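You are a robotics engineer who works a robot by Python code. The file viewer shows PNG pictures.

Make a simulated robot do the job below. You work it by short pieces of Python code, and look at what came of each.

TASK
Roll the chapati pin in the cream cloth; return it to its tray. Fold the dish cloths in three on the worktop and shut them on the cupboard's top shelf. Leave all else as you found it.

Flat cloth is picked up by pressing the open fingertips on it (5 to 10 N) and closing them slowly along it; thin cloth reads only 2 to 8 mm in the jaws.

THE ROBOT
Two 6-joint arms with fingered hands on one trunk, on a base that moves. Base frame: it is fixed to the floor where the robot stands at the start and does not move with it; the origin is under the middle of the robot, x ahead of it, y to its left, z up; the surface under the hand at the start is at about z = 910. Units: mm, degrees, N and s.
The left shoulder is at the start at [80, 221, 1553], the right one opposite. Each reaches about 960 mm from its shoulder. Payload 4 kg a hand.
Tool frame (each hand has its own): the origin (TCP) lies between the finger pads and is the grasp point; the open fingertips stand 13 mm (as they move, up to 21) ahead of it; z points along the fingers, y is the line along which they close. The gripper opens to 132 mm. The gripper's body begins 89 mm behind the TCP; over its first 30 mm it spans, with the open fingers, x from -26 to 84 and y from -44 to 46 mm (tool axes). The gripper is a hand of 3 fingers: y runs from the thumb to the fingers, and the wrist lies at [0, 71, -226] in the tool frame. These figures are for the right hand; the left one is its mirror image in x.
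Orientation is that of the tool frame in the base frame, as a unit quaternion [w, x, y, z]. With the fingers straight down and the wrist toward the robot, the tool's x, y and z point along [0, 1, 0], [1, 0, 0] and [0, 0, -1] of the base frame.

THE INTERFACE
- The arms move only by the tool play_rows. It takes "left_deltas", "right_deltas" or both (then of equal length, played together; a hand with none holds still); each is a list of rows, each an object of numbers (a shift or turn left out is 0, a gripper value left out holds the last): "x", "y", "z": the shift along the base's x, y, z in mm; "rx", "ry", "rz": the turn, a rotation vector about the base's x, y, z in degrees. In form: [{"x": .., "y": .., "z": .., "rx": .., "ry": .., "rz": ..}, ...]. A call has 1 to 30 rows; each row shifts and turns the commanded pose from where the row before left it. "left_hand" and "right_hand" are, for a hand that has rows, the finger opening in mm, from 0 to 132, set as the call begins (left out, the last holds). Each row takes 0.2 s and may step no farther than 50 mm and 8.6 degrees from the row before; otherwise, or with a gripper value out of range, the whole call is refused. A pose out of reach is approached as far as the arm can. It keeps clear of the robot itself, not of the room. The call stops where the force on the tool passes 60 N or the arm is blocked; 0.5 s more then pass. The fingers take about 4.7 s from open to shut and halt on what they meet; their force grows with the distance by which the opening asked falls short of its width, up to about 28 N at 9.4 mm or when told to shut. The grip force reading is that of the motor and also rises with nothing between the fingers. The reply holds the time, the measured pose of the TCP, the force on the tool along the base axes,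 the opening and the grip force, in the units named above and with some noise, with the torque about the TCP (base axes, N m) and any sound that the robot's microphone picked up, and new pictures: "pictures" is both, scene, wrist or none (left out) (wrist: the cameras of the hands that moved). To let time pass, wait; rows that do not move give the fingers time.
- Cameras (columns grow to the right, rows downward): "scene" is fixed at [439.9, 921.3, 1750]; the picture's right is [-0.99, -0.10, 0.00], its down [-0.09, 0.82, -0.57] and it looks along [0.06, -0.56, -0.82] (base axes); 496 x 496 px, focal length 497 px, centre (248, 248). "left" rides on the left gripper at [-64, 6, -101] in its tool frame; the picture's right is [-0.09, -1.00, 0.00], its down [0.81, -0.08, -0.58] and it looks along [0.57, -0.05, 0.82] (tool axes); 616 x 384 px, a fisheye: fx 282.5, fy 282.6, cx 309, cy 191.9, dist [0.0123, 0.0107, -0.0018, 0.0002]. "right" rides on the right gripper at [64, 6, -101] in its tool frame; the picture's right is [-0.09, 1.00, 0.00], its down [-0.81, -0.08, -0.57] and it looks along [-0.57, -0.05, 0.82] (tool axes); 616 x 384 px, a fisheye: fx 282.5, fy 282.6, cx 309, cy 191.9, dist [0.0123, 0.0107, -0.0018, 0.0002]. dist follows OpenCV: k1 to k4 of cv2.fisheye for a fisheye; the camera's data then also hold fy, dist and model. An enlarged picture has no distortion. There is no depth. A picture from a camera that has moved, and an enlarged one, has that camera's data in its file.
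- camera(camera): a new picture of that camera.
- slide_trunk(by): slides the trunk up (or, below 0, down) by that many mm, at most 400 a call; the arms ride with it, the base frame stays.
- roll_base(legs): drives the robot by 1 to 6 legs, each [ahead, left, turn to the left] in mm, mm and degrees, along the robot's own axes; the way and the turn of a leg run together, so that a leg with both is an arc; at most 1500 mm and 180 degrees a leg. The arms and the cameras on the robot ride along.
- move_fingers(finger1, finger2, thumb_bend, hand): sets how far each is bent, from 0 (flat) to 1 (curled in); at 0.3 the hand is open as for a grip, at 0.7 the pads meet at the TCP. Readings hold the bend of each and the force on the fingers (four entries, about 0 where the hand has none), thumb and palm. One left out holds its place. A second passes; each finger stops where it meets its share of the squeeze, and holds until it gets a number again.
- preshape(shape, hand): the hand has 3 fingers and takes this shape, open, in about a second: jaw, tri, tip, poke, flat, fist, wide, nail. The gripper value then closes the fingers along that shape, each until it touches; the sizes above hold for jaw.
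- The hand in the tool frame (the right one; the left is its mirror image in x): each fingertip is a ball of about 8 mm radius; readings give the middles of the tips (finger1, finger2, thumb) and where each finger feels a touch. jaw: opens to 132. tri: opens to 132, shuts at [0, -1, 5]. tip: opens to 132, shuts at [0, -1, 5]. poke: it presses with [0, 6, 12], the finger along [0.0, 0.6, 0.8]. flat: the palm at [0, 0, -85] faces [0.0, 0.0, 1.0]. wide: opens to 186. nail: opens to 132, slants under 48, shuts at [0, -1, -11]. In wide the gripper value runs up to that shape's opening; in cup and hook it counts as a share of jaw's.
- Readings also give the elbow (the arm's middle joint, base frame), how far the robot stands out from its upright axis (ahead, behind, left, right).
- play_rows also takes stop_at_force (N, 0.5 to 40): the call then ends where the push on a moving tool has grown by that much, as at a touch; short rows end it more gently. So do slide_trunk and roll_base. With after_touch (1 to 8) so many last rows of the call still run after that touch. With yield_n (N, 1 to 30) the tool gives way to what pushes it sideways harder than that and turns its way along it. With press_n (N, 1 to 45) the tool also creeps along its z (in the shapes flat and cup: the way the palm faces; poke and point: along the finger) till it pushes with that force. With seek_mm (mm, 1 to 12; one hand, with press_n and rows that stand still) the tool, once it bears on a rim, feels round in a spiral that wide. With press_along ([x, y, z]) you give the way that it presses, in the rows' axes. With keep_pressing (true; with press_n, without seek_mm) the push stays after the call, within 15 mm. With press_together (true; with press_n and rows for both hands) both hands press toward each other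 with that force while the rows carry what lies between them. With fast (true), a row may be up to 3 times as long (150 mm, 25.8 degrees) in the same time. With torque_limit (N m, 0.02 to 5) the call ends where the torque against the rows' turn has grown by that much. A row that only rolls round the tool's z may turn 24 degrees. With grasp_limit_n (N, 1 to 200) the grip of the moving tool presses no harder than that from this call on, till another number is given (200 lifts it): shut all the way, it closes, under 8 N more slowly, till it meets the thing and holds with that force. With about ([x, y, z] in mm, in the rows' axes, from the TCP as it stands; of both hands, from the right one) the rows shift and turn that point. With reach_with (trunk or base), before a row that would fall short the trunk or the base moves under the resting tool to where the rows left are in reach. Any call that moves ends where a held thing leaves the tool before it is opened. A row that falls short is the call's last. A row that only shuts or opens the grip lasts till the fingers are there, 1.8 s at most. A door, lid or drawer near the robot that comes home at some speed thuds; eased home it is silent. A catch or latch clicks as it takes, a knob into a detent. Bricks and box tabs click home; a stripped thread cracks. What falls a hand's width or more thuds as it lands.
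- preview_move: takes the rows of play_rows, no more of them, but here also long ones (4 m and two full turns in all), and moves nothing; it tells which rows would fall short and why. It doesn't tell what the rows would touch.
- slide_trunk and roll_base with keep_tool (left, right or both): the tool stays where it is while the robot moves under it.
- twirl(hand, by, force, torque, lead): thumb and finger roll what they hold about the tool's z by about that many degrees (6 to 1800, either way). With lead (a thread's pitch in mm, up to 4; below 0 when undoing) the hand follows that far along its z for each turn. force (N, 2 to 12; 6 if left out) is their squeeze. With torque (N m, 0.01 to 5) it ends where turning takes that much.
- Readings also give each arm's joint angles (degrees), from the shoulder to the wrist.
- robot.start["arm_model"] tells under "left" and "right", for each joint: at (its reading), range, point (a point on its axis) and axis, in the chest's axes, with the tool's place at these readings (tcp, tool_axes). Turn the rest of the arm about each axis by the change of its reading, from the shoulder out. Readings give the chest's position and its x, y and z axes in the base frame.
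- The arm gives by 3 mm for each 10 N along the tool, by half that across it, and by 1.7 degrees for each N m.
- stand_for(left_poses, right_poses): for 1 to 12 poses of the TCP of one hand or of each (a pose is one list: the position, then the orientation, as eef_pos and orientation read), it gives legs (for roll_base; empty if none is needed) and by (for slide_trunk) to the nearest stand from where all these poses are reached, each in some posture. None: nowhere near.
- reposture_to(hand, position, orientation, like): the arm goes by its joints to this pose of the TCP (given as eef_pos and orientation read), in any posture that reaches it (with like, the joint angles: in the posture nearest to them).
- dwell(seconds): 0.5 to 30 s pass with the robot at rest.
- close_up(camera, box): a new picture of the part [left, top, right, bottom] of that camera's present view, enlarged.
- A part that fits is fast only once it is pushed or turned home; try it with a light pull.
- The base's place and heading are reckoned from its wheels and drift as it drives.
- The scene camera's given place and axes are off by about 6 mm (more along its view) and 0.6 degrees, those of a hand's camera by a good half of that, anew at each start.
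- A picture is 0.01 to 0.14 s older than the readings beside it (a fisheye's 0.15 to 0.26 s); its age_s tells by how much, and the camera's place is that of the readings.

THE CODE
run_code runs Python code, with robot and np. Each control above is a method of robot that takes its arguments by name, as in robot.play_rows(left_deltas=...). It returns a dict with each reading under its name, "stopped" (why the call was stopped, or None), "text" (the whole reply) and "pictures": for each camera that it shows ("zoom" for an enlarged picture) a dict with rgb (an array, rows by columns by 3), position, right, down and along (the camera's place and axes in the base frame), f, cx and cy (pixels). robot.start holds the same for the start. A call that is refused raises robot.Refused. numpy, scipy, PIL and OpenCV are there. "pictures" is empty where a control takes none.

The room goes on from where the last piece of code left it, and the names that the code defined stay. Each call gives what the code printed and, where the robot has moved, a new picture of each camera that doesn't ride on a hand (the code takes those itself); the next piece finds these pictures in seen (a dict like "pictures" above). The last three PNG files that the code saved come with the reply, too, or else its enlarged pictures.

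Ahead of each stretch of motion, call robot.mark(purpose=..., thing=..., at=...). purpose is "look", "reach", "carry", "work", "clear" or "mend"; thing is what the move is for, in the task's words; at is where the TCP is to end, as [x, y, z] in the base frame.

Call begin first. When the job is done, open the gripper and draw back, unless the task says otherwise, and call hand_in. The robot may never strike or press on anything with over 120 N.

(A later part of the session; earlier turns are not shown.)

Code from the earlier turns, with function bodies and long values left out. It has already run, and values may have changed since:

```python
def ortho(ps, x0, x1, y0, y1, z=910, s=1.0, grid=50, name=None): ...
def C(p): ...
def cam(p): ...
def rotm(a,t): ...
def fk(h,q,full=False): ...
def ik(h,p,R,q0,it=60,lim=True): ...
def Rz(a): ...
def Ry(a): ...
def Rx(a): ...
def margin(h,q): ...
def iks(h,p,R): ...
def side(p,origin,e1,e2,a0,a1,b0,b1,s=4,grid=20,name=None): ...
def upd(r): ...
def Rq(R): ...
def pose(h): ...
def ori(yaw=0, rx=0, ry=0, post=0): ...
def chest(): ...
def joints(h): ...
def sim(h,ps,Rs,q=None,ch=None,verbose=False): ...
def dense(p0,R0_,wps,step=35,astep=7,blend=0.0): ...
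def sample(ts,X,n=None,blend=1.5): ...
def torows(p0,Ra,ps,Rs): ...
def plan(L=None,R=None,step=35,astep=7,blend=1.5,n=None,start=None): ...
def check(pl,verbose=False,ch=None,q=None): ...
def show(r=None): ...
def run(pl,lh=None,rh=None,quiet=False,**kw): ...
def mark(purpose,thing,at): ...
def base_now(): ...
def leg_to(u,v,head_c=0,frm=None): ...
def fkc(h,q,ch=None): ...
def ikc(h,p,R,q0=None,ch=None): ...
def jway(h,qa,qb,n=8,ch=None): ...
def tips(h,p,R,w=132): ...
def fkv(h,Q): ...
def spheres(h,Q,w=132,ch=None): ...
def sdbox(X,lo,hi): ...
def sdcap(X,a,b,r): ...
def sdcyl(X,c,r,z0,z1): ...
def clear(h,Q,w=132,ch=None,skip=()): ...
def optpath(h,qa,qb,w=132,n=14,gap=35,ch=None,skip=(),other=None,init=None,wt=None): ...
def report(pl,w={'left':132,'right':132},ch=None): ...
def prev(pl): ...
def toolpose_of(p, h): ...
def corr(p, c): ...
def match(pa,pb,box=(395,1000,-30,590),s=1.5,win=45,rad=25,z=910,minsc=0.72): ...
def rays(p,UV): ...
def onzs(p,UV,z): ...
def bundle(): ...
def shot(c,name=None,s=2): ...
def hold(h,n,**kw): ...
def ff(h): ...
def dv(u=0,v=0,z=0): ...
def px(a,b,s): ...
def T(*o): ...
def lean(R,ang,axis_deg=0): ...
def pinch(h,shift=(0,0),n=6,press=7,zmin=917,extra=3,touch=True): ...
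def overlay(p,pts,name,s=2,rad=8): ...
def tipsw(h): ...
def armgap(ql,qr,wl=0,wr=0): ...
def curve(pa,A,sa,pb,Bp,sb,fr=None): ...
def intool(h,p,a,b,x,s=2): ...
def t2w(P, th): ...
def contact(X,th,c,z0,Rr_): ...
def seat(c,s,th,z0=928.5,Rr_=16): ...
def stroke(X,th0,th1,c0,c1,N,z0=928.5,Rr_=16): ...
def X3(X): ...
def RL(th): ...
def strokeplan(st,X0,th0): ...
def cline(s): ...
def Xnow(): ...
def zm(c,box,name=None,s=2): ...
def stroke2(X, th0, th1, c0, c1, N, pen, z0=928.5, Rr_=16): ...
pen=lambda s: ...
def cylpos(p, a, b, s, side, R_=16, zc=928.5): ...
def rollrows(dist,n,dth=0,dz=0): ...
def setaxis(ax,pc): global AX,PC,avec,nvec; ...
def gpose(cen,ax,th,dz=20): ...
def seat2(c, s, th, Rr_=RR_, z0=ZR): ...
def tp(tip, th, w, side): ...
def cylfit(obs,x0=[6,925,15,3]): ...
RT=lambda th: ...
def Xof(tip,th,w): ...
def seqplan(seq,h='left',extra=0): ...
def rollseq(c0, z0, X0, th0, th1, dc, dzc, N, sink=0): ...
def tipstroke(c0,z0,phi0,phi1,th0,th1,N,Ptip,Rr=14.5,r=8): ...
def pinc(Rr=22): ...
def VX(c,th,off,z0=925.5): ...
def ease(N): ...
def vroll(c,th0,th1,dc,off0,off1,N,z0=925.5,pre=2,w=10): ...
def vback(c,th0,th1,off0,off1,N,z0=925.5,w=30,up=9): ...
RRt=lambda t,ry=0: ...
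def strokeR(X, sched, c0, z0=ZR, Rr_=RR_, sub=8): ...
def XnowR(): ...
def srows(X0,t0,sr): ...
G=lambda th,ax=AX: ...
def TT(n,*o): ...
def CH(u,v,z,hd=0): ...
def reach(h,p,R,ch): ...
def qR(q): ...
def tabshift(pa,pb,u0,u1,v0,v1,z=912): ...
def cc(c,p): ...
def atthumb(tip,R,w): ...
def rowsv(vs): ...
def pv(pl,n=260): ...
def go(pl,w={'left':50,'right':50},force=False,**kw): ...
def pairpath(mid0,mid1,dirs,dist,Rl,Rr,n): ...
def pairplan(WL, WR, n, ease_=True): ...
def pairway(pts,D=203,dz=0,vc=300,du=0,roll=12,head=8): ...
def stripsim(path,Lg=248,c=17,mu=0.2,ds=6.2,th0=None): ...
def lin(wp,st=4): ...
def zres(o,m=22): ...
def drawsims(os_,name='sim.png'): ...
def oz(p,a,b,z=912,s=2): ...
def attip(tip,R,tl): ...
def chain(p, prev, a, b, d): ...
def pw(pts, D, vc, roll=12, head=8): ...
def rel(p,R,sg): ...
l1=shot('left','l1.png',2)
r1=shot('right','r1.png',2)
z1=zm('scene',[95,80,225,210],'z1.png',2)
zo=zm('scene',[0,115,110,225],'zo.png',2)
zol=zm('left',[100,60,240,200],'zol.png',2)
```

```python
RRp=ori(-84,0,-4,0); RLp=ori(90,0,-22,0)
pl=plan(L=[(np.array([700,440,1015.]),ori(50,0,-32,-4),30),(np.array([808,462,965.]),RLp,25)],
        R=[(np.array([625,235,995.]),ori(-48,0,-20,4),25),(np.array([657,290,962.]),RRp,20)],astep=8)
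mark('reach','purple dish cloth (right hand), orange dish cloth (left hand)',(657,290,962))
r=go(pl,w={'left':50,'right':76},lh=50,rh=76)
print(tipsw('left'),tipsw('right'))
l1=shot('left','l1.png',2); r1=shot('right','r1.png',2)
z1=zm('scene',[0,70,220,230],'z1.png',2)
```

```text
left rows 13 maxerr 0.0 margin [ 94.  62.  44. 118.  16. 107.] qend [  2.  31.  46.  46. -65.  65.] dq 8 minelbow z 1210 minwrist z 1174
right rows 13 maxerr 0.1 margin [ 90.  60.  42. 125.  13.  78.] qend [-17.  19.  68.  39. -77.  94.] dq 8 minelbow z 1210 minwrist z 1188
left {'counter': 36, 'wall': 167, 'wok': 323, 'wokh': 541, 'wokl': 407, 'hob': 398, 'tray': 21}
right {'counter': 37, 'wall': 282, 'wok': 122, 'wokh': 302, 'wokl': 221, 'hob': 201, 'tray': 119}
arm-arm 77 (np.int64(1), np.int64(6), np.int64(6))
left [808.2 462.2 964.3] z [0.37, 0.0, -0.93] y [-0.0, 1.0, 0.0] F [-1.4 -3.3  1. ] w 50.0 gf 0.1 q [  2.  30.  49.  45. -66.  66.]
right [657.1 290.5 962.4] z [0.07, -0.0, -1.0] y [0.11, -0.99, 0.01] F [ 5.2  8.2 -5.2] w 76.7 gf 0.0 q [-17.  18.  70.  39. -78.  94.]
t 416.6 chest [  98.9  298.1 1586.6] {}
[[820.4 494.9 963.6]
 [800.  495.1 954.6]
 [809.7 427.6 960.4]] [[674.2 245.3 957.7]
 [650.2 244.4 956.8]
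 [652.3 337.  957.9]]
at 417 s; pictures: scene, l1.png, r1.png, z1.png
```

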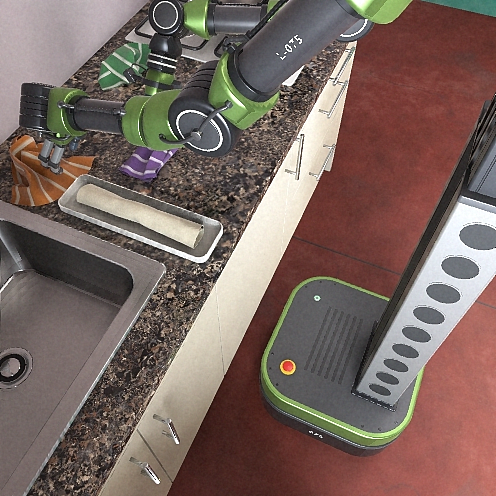

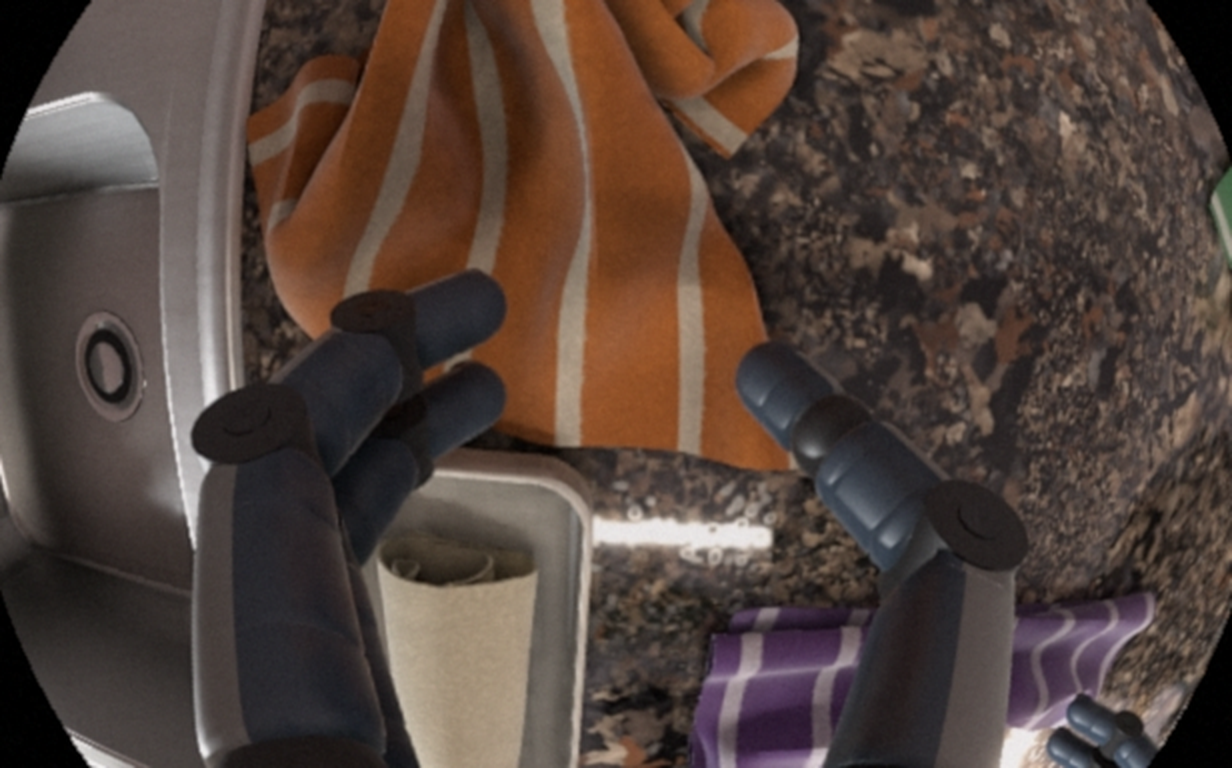

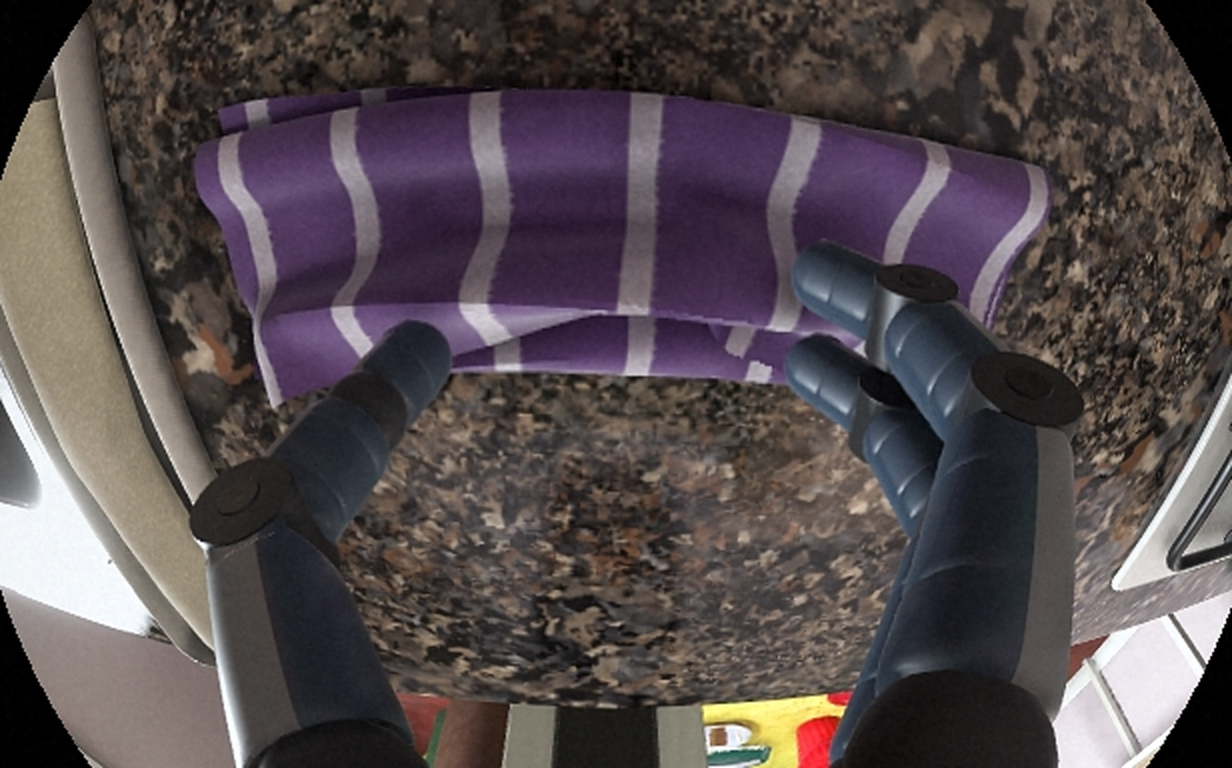

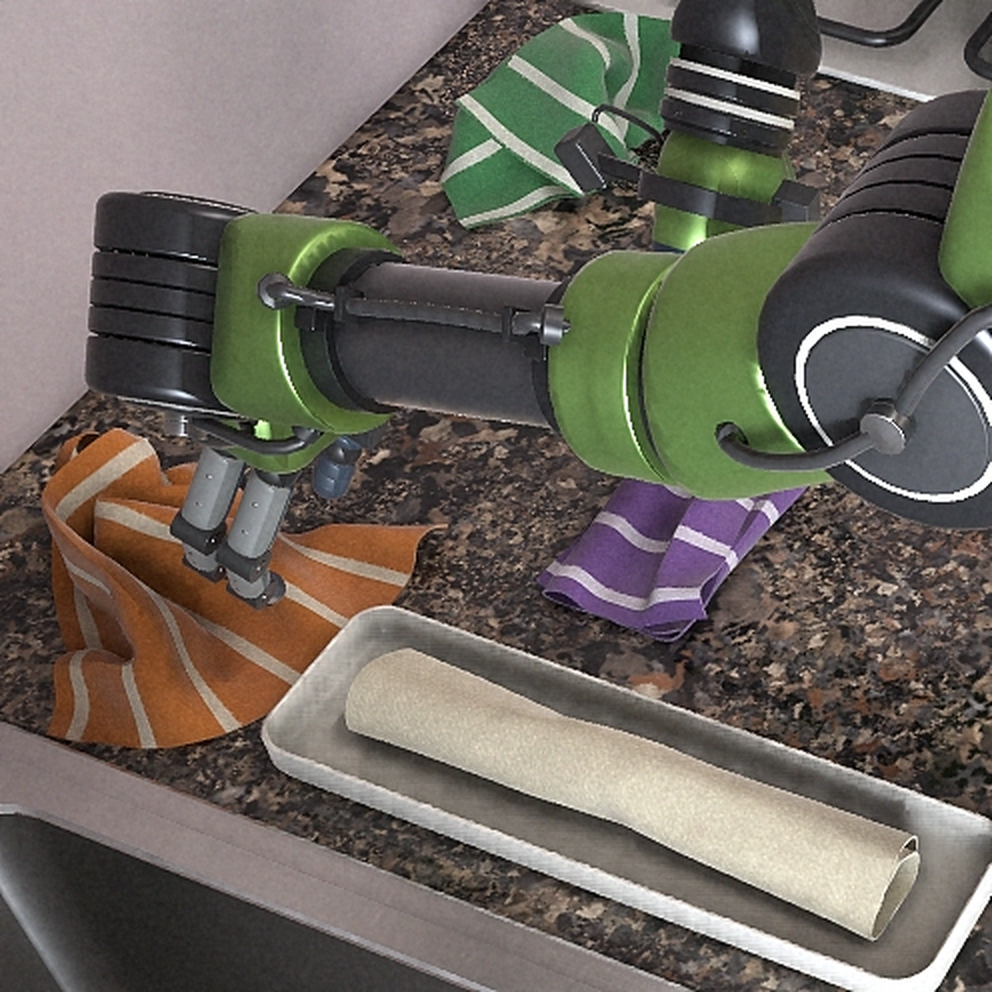

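```python
r1_a=r1
ch=CH(96.5,297.4,1586.6)
for R_ in [ori(-10,0,-2,0),ori(-20,0,-1,0),ori(-30,0,-1,0)]:
    for p in [(655,280,955),(678,280,929),(665,280,929)]:
        print(np.round(R_[:,1],2),p,reach('right',np.array(p,float),R_,ch)[:1])
for R_ in [ori(-30,0,-10,0),ori(-45,0,-5,0),ori(-60,0,-5,0),ori(-20,0,-25,0)]:
    print(np.round(R_[:,1],2),reach('right',np.array((450,275,932),float),R_,ch)[:1])
zr=zm('right',[200,30,440,210],'zr.png',2)
print(oz(r1,635,310,946),oz(r1,640,322,920),oz(r1,640,373,918),oz(r1,645,93,922))
```

```text
[ 1.  -0.2  0. ] (655, 280, 955) [array([ -20.,   38.,   36.,   19., -107.,   30.])]
[ 1.  -0.2  0. ] (678, 280, 929) []
[ 1.  -0.2  0. ] (665, 280, 929) []
[ 0.9 -0.3  0. ] (655, 280, 955) [array([ -18.,   37.,   38.,   24., -105.,   38.])]
[ 0.9 -0.3  0. ] (678, 280, 929) []
[ 0.9 -0.3  0. ] (665, 280, 929) []
[ 0.9 -0.5  0. ] (655, 280, 955) [array([ -18.,   34.,   42.,   29., -103.,   47.])]
[ 0.9 -0.5  0. ] (678, 280, 929) []
[ 0.9 -0.5  0. ] (665, 280, 929) [array([-17.,  43.,  20.,  28., -92.,  41.])]
[ 0.8 -0.5  0.1] [array([ -29.,   -6.,   95.,   29., -101.,   60.])]
[ 0.7 -0.7  0.1] [array([-26.,  -6.,  94.,  36., -97.,  72.])]
[ 0.5 -0.9  0. ] [array([-25.,  -8.,  96.,  38., -88.,  82.])]
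[ 0.8 -0.3  0.4] [array([-36., -12., 100.,  18., -91.,  53.])]
[659. 286. 946.] [644. 284. 920.] [625. 283. 918.] [708. 284. 922.]
at 417 s; pictures: zr.png
```

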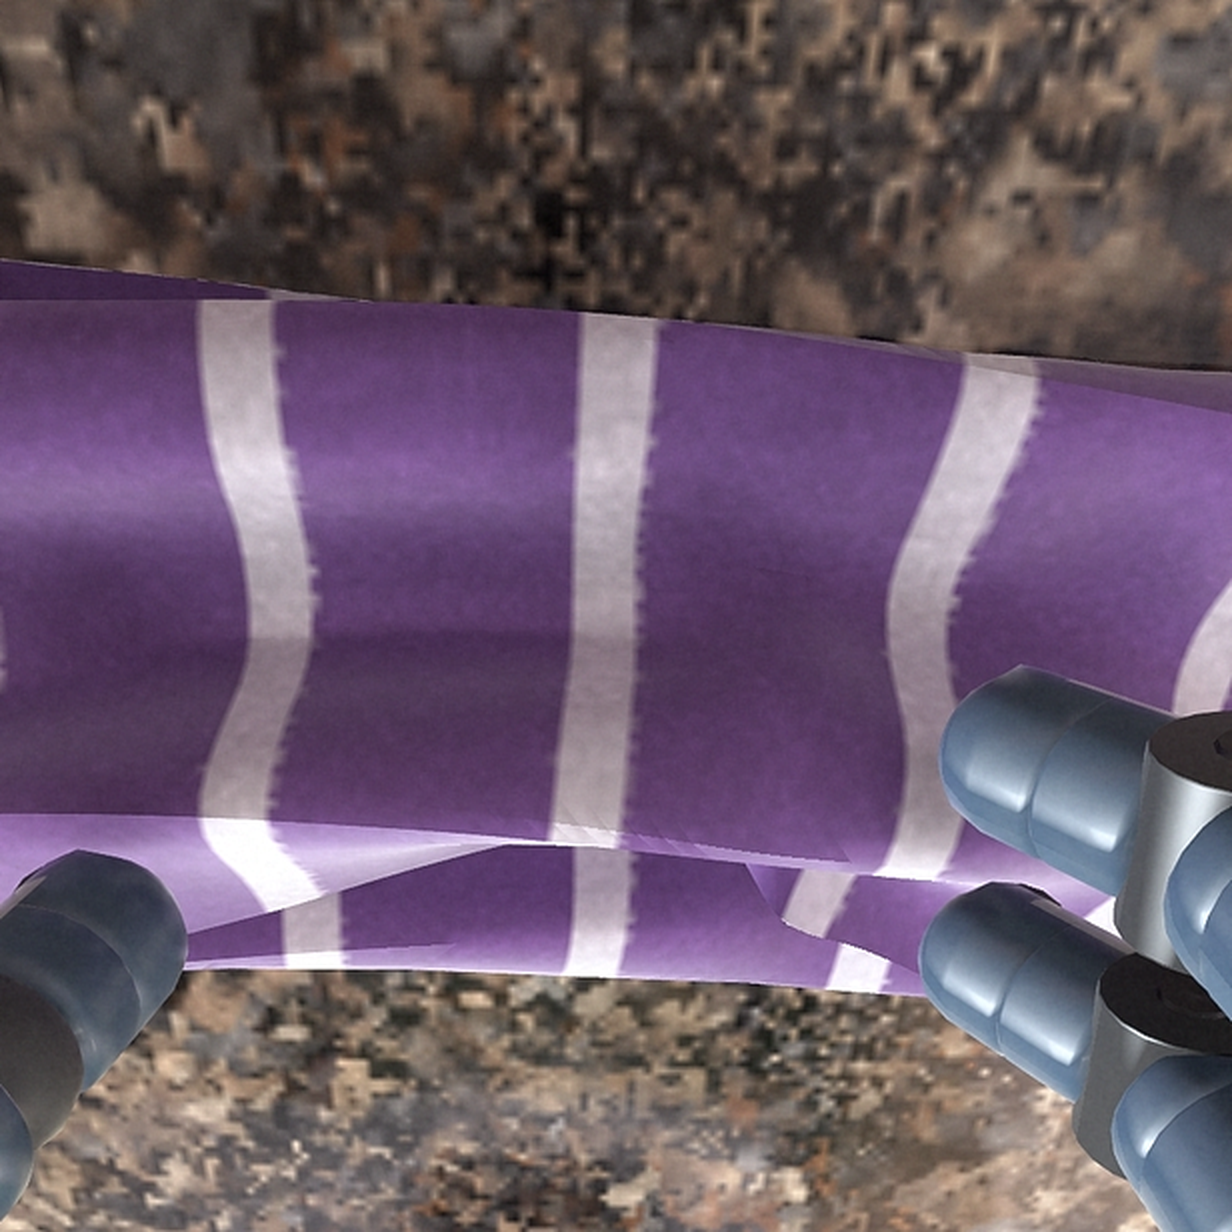

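```python
RRp=ori(-88,0,-2,0)
p0=np.array([644,286,957.])
pl=plan(R=[(p0,RRp,6),(p0+[3,0,-13],RRp,4)])
mark('work','smooth purple dish cloth',(652,286,929))
r=go(pl,w={'left':50,'right':70},rh=70)
print(tipsw('right'))
r=upd(robot.play_rows(right_deltas=rowsv([(1.5,0,-4),(1.5,0,-4),(1,0,-3),(0.5,0,-2),(0,0,-2),(0,0,-1.5),(0,0,-1.5)]),right_hand=84,stop_at_force=5))
show(r); print(tipsw('right')); ff('right')
r1=shot('right','r1.png',2)
z1=zm('scene',[105,120,195,200],'z1.png',2)
```

```text
right rows 8 maxerr 0.1 margin [ 90.  83.  64. 125.  37.  74.] qend [-17.  18.  66.  39. -75.  96.] dq 1 minelbow z 1239 minwrist z 1170
right {'counter': 19, 'wall': 283, 'wok': 161, 'wokh': 309, 'wokl': 215, 'hob': 251, 'tray': 122}
arm-arm 109 (np.int64(0), np.int64(5), np.int64(6))
left [808.8 462.1 964.2] z [0.37, 0.0, -0.93] y [-0.0, 1.0, 0.0] F [-1.7 -3.2  0.7] w 50.0 gf 0.0 q [  2.  30.  49.  45. -66.  66.]
right [647.3 285.4 944.1] z [0.03, -0.0, -1.0] y [0.04, -1.0, 0.0] F [ 5.7  8.1 -4.9] w 69.4 gf 0.0 q [-17.  17.  68.  39. -75.  97.]
t 418.5 chest [  98.7  298.  1586.6] {}
[[661.1 244.  939.7]
 [637.2 242.9 939.1]
 [646.2 329.8 940.2]]
left [808.5 462.1 964.3] z [0.37, 0.0, -0.93] y [-0.0, 1.0, 0.0] F [-1.4 -3.5  1.1] w 50.0 gf 0.0 q [  2.  30.  49.  45. -66.  66.]
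right [651.6 285.7 927.3] z [0.03, -0.0, -1.0] y [0.04, -1.0, 0.0] F [-0.   0.1  2.4] w 84.8 gf 0.0 q [-16.  19.  62.  40. -72.  94.]
t 420.4 chest [  98.3  298.  1586.7] {}
[[665.4 236.8 922.8]
 [641.7 235.2 921.9]
 [649.8 336.2 922.6]]
right ff [0.0, 0.0, 0.0, 0.1, 0.0, 0.1] tips [[11.8, 49.4, 5.1], [-11.9, 50.1, 5.2], [-0.1, -50.5, 4.5]] bend [0.45, 0.44, 0.44]
at 421 s; pictures: scene, r1.png, z1.png
```

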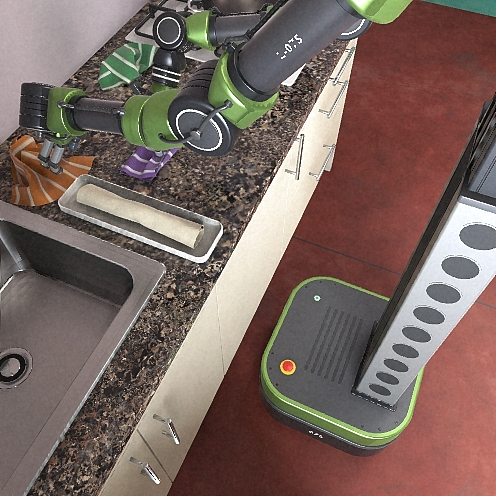

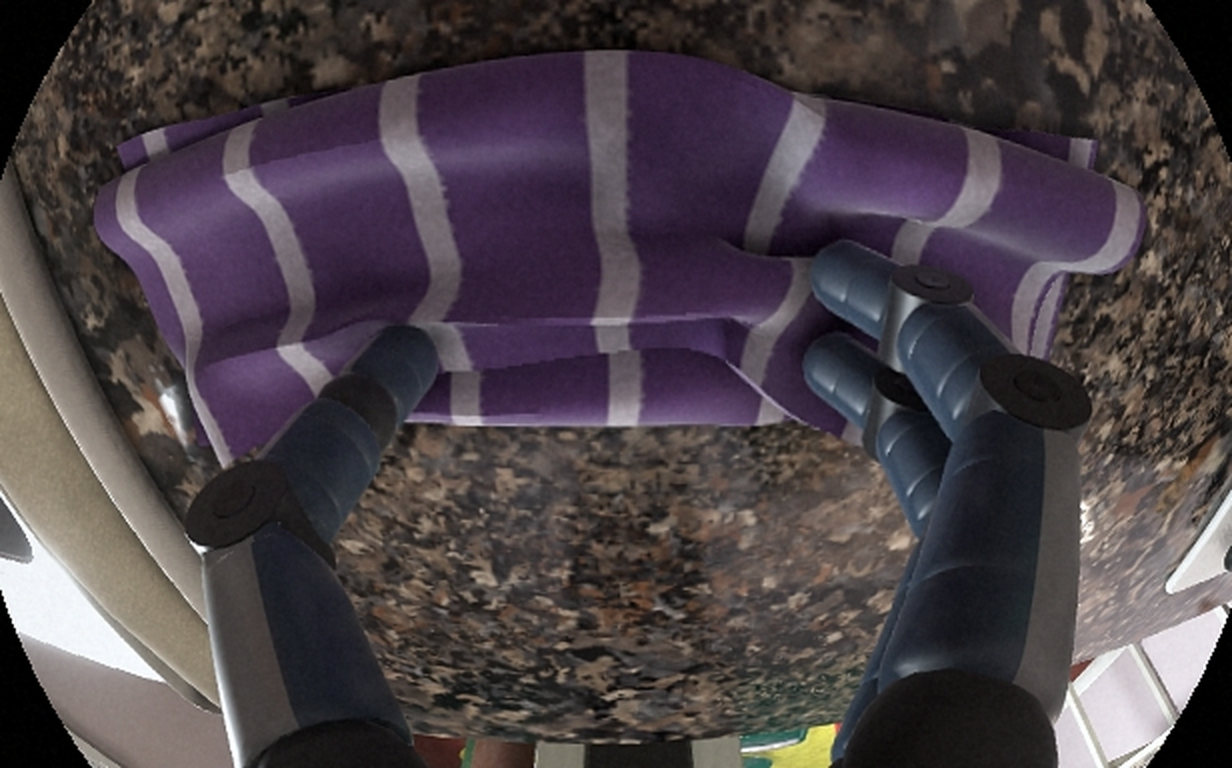

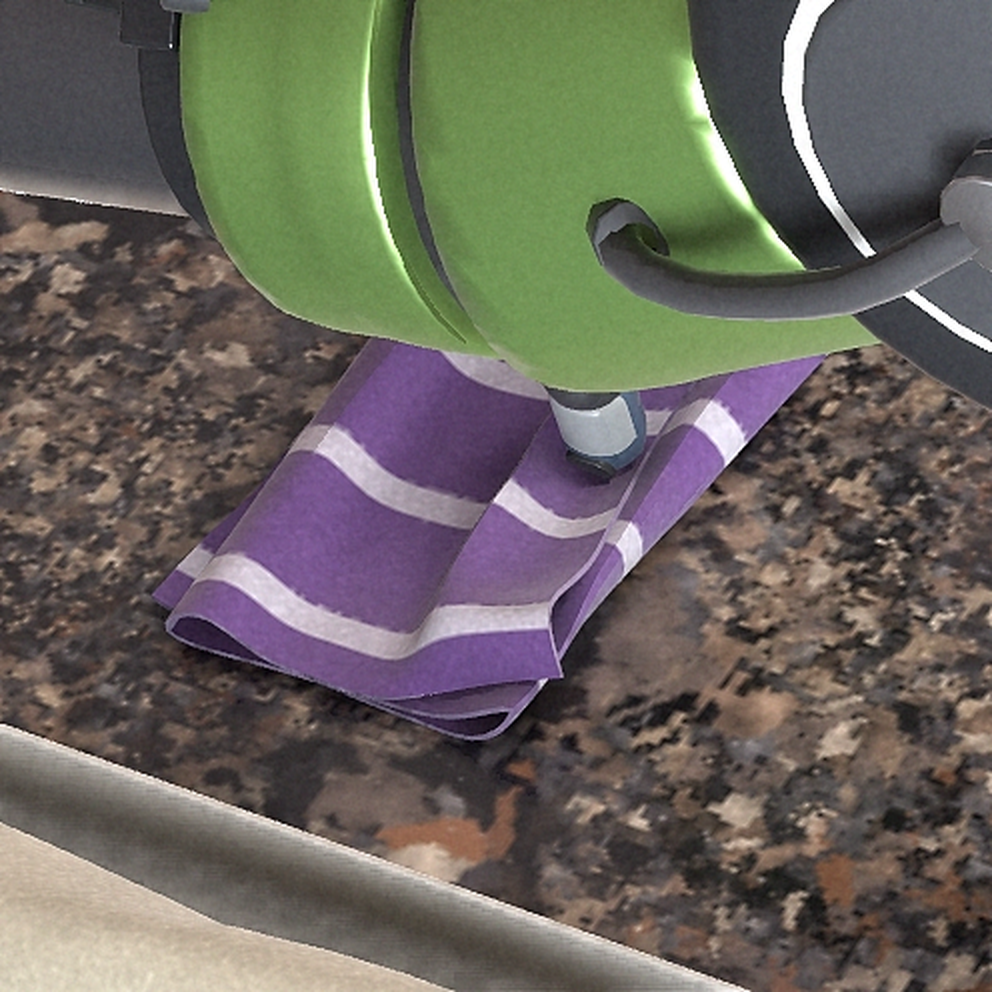

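```python
n=14
w_=np.sin(np.linspace(0,np.pi,n+2)[1:-1]); w_/=w_.sum()
rows=rowsv([(-212*x,-6*x,0) for x in w_])
print(robot.preview_move(right_deltas=rows)['text'][:300])
mark('carry','purple dish cloth',(440,280,927))
r=upd(robot.play_rows(right_deltas=rows,right_hand=94,press_n=4))
show(r); print(tipsw('right'))
r1=shot('right','r1.png',2)
z1=zm('scene',[170,110,300,240],'z1.png',2)
```

```text
every row is in reach
right fingertips at the last pose, as now bent (base frame): [[503.0, 79.0, 922.0], [479.0, 85.0, 921.0], [519.0, 179.0, 922.0]]
left [808.5 462.  964.5] z [0.37, 0.0, -0.93] y [-0.0, 1.0, 0.0] F [-1.8 -3.4  0.8] w 50.0 gf 0.0 q [  2.  30.  48.  45. -66.  66.]
right [441.4 280.3 926.4] z [0.04, 0.0, -1.0] y [0.04, -1.0, 0.0] F [2.  0.6 5.7] w 78.0 gf 1.0 q [-27. -13.  99.  37. -70. 106.]
t 423.8 chest [  97.1  297.7 1586.6] {}
[[455.  233.8 922.1]
 [431.6 232.4 920.6]
 [439.5 328.  922.1]]
at 424 s; pictures: scene, r1.png, z1.png
```

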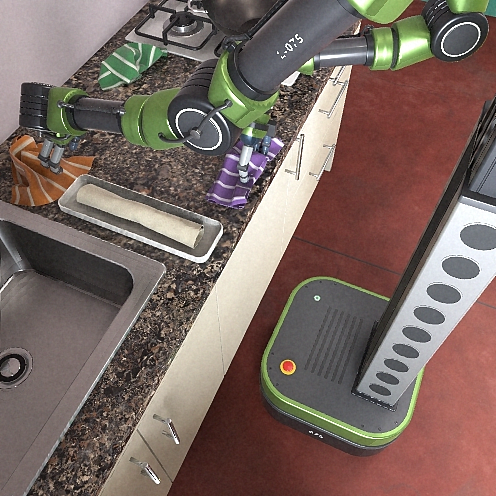

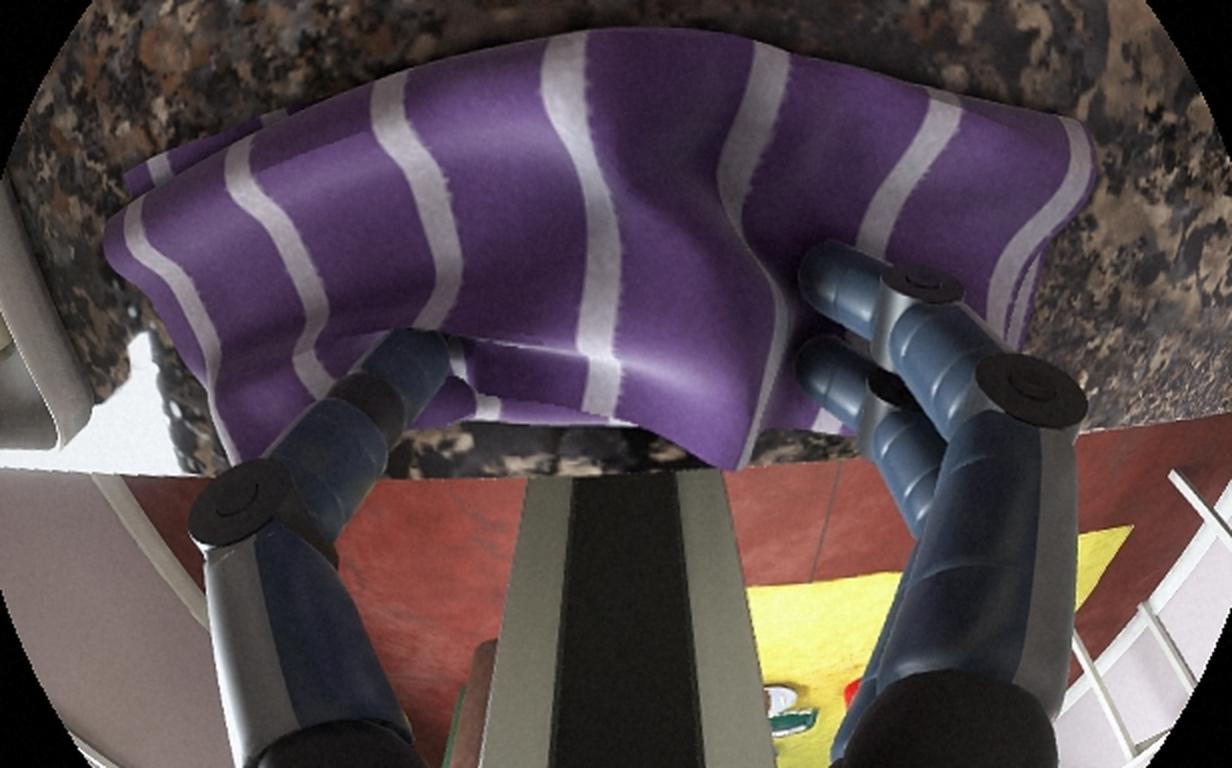

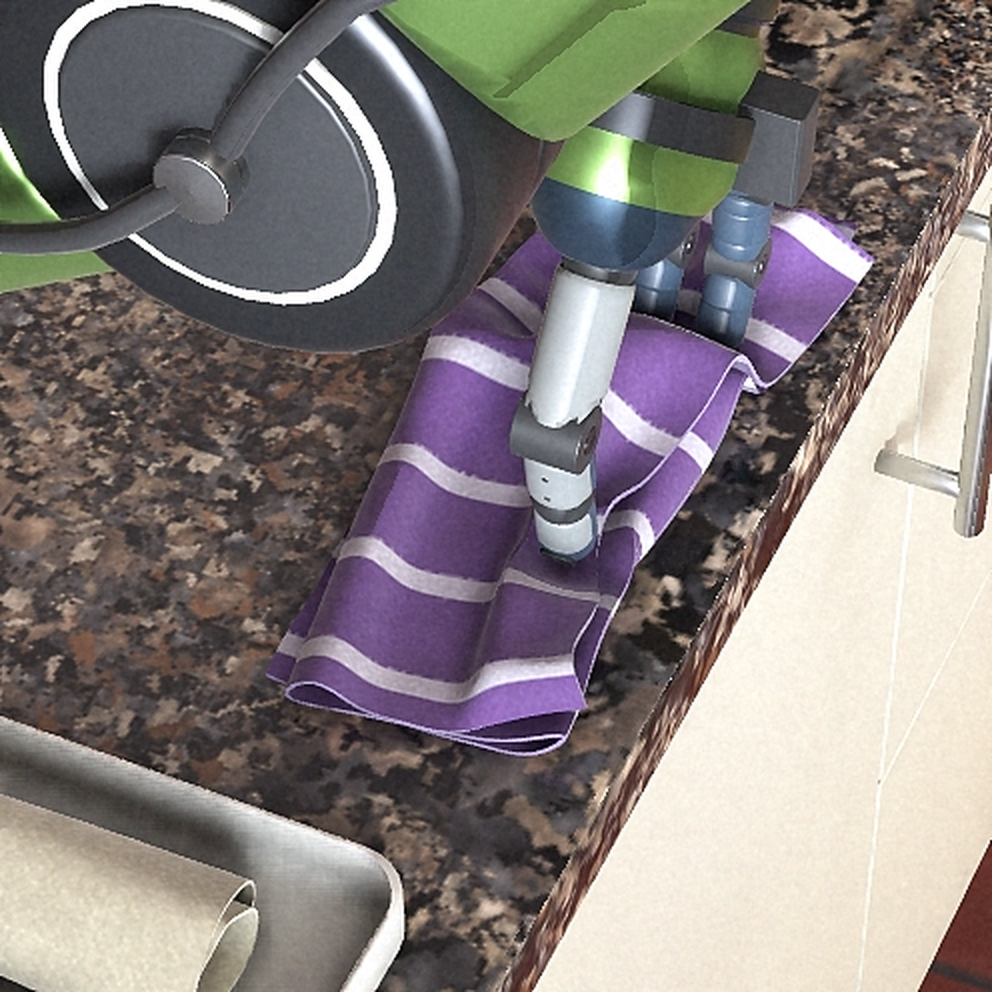

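```python
mark('mend','purple dish cloth',(441,280,926))
r=upd(robot.move_fingers(finger1=0.40,finger2=0.40,thumb_bend=0.40,hand='right'))
show(r); print(tipsw('right'))
r1=shot('right','r1.png',2)
```

```text
left [808.6 461.9 964.5] z [0.37, 0.0, -0.93] y [-0.0, 1.0, 0.0] F [-1.8 -3.2  1. ] w 50.0 gf 0.0 q [  2.  30.  48.  45. -66.  66.]
right [439.9 279.6 925.9] z [0.03, -0.0, -1.0] y [0.04, -1.0, 0.0] F [0.6 0.2 5. ] w 99.6 gf 0.0 q [-27. -13.  99.  37. -70. 106.]
t 424.7 chest [  97.   297.9 1586.6] {}
[[453.8 224.6 922.3]
 [430.3 223.4 921.2]
 [437.5 338.2 921.6]]
at 425 s; pictures: scene, r1.png
```

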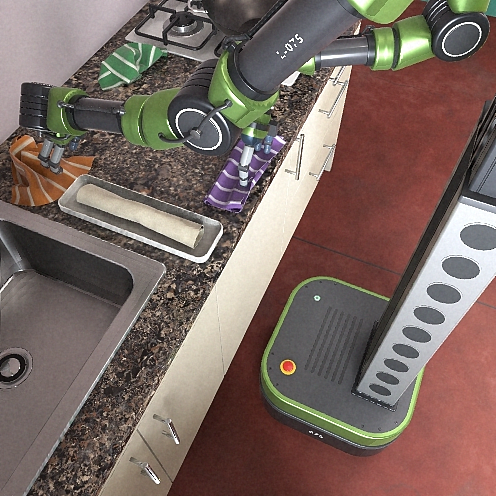

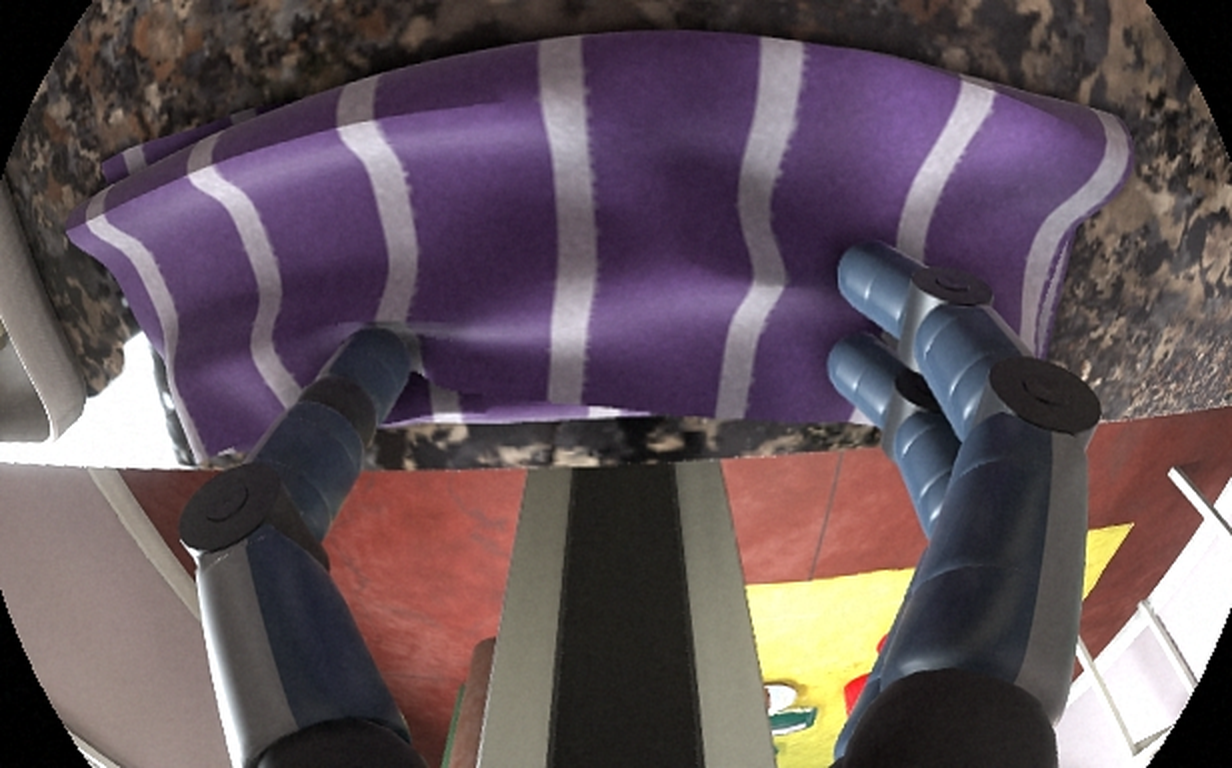

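```python
RLp=Rx(3)@ori(78,0,-24,0)
pR,RR_=pose('right')
RRa=ori(-12,0,-25,15)
pl=plan(L=[(np.array([806,462,950.]),RLp,3),(np.array([806,462,934.]),RLp,3)],
        R=[(pR+[0,0,45],RR_,15),(np.array([560,180,1000.]),RRa,25)],astep=8)
mark('reach','orange dish cloth',(806,462,928))
r=go(pl,w={'left':50,'right':100},rh=36)
print(tipsw('left'))
r=upd(robot.play_rows(left_deltas=rowsv([(0,0,-3),(0,0,-2),(0,0,-2),(0,0,-2),(0,0,-1.5)]),stop_at_force=4))
show(r); print(tipsw('left')); ff('left')
l1=shot('left','l1.png',2)
z1=zm('scene',[180,110,310,240],'z1.png',2)
```

```text
left rows 17 maxerr 0.1 margin [105.  89.  33. 119.  48. 107.] qend [  0.  35.  35.  41. -64.  52.] dq 1 minelbow z 1286 minwrist z 1149
right rows 17 maxerr 0.2 margin [ 80.  53.  41. 127.   0.  62.] qend [ -13.   -2.  102.    8. -115.   11.] dq 9 minelbow z 1210 minwrist z 1156
left {'counter': 6, 'wall': 167, 'wok': 419, 'wokh': 677, 'wokl': 435, 'hob': 450, 'tray': 19}
right {'counter': 6, 'wall': 393, 'wok': 125, 'wokh': 306, 'wokl': 235, 'hob': 206, 'tray': 115}
arm-arm 178 (np.int64(3), np.int64(12), np.int64(8))
left [805.8 461.5 934.1] z [0.41, 0.04, -0.91] y [0.19, 0.97, 0.13] F [-1.1 -3.1  0.8] w 50.0 gf 0.0 q [  0.  33.  38.  41. -65.  53.]
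right [559.3 179.1 997.3] z [0.41, 0.11, -0.91] y [0.91, 0.03, 0.41] F [-3.  -3.7  1.7] w 35.7 gf 0.0 q [ -13.   -3.  103.    8. -114.   10.]
t 429.4 chest [  98.   297.5 1586.6] {}
[[824.1 491.  937.9]
 [804.6 496.3 928.5]
 [800.6 428.1 925.8]]
STOPPED stopped in row 5 (left hand): the force on the tool changed by as much as was asked; the commanded pose now lies on the row's line, as far along as the tool got
left [807.2 462.2 929.8] z [0.41, 0.04, -0.91] y [0.19, 0.97, 0.13] F [-0.9  0.2  1.9] w 49.6 gf 0.0 q [  0.  34.  36.  42. -64.  52.]
right [559.7 179.1 997.2] z [0.41, 0.11, -0.91] y [0.91, 0.03, 0.41] F [-2.7 -4.2  2.3] w 35.7 gf 0.0 q [ -13.   -3.  103.    8. -114.   10.]
t 430.9 chest [  98.   297.8 1586.6] {}
[[825.5 491.6 933.6]
 [806.  497.  924.1]
 [802.  428.7 921.6]]
left ff [0.0, 0.1, 0.0, 0.1, 1.2, 0.0] tips [[-11.1, 32.7, 5.2], [11.2, 32.9, 6.1], [0.2, -34.6, 4.0]] bend [0.55, 0.55, 0.55]
at 431 s; pictures: scene, l1.png, z1.png
```

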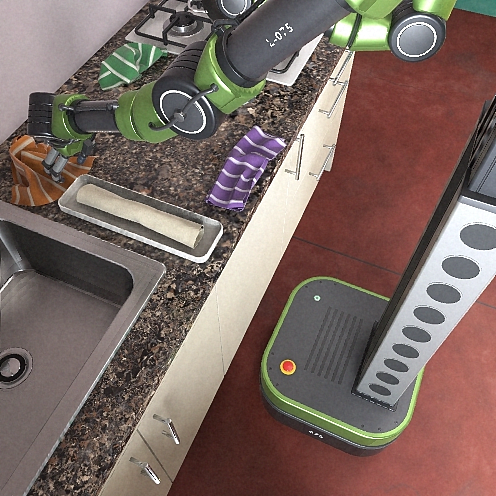

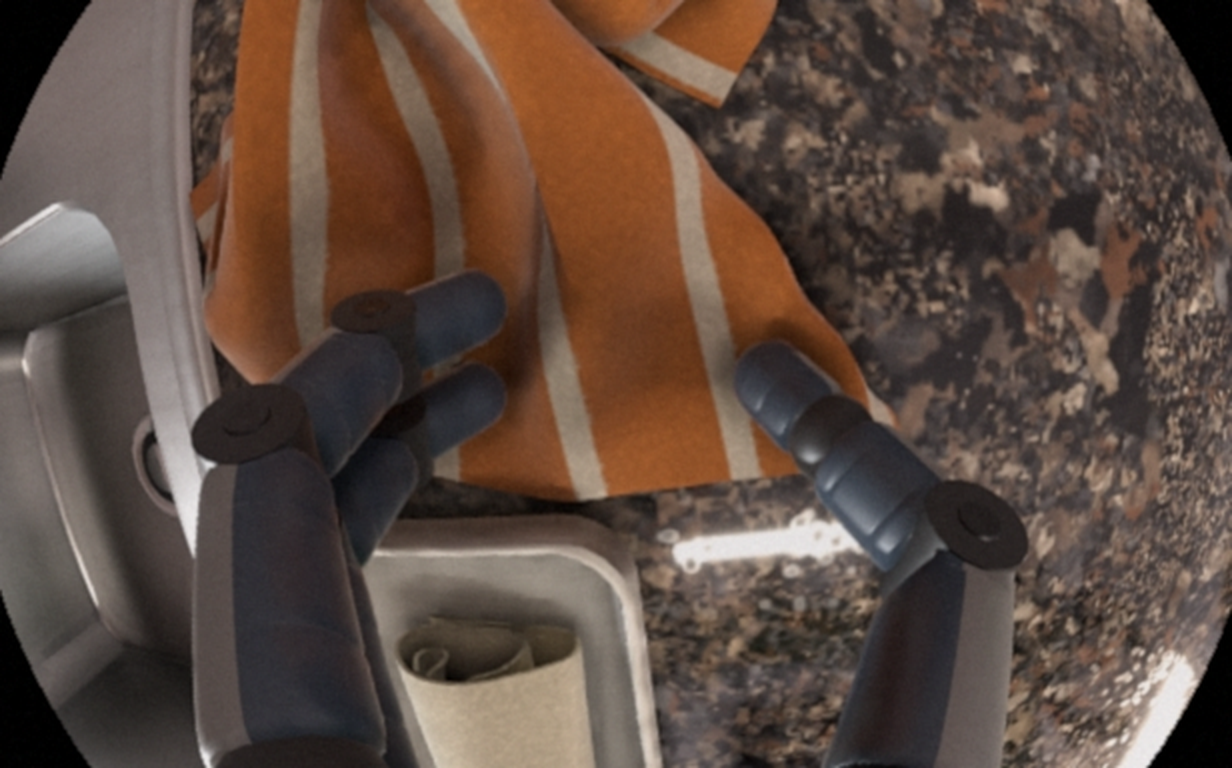

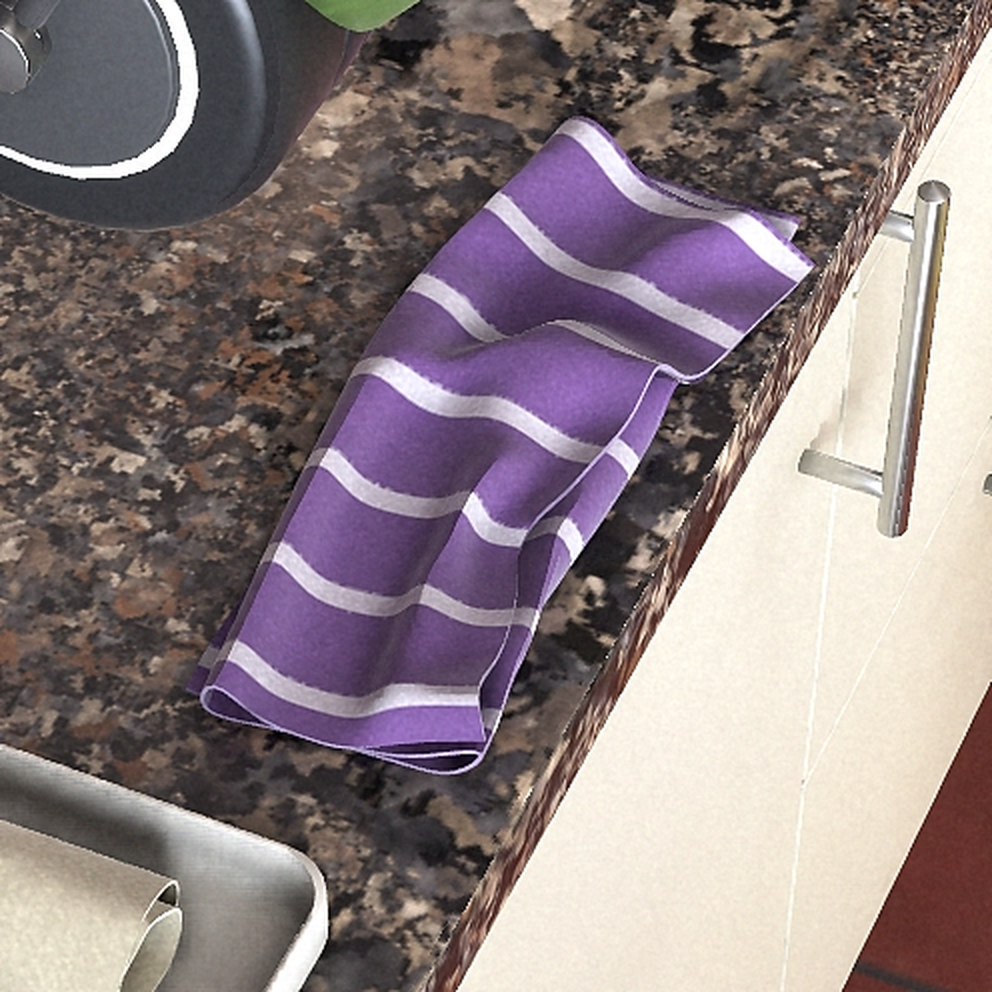

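```python
pL,RL_=pose('left')
Ra=Rx(0.5)@ori(80,0,-24,0); Rb=Rx(-1.5)@ori(86,0,-22,0); Rc=Rx(-3)@ori(92,0,-20,0)
def zfix(p,R,w=50):
    th=R@np.array([0,-(w/2+9),4]); f=R@np.array([11.5,w/2+8,5.5])
    return np.array([p[0],p[1],921.2-min(th[2],f[2])]),round(th[2]-f[2],1)
W=[]
for p,R_ in [((808,430),Ra),((805,345),Ra),((760,290),Rb),((657,268),Rc)]:
    q,d=zfix(p,R_); print(q,d); W.append((q,R_,22))
pl=plan(L=W,astep=5)
mark('carry','orange dish cloth',W[-1][0])
r=go(pl,w={'left':50,'right':36},press_n=3,press_along=[0,0,-1])
print(tipsw('left'))
l1=shot('left','l1.png',2); r1=shot('right','r1.png',2)
z1=zm('scene',[50,60,210,220],'z1.png',2)
```

```text
[808.  430.  928.2] 0.7
[805.  345.  928.2] 0.7
[760.  290.  930.6] 5.7
[657.  268.  932.4] 9.6
left rows 15 maxerr 0.1 margin [ 85.  76.  25. 117.  53.  81.] qend [-22.  10.  72.  41. -52.  91.] dq 7 minelbow z 1225 minwrist z 1140
left {'counter': 2, 'wall': 172, 'wok': 205, 'wokh': 455, 'wokl': 271, 'hob': 260, 'tray': 20}
arm-arm 40 (np.int64(14), np.int64(7), np.int64(6))
left [655.3 267.3 930.4] z [0.34, -0.04, -0.94] y [-0.03, 1.0, -0.05] F [1.8 0.8 4. ] w 49.5 gf 0.0 q [-23.  10.  72.  40. -52.  91.]
right [559.2 178.8 997.3] z [0.41, 0.11, -0.91] y [0.91, 0.03, 0.41] F [-2.7 -4.1  2.3] w 35.7 gf 0.0 q [ -13.   -3.  102.    8. -114.   10.]
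t 434.5 chest [  96.7  297.1 1586.6] {}
[[666.5 300.2 927.5]
 [644.8 298.3 920.6]
 [657.5 232.6 928.5]]
at 435 s; pictures: scene, l1.png, r1.png, z1.png
```

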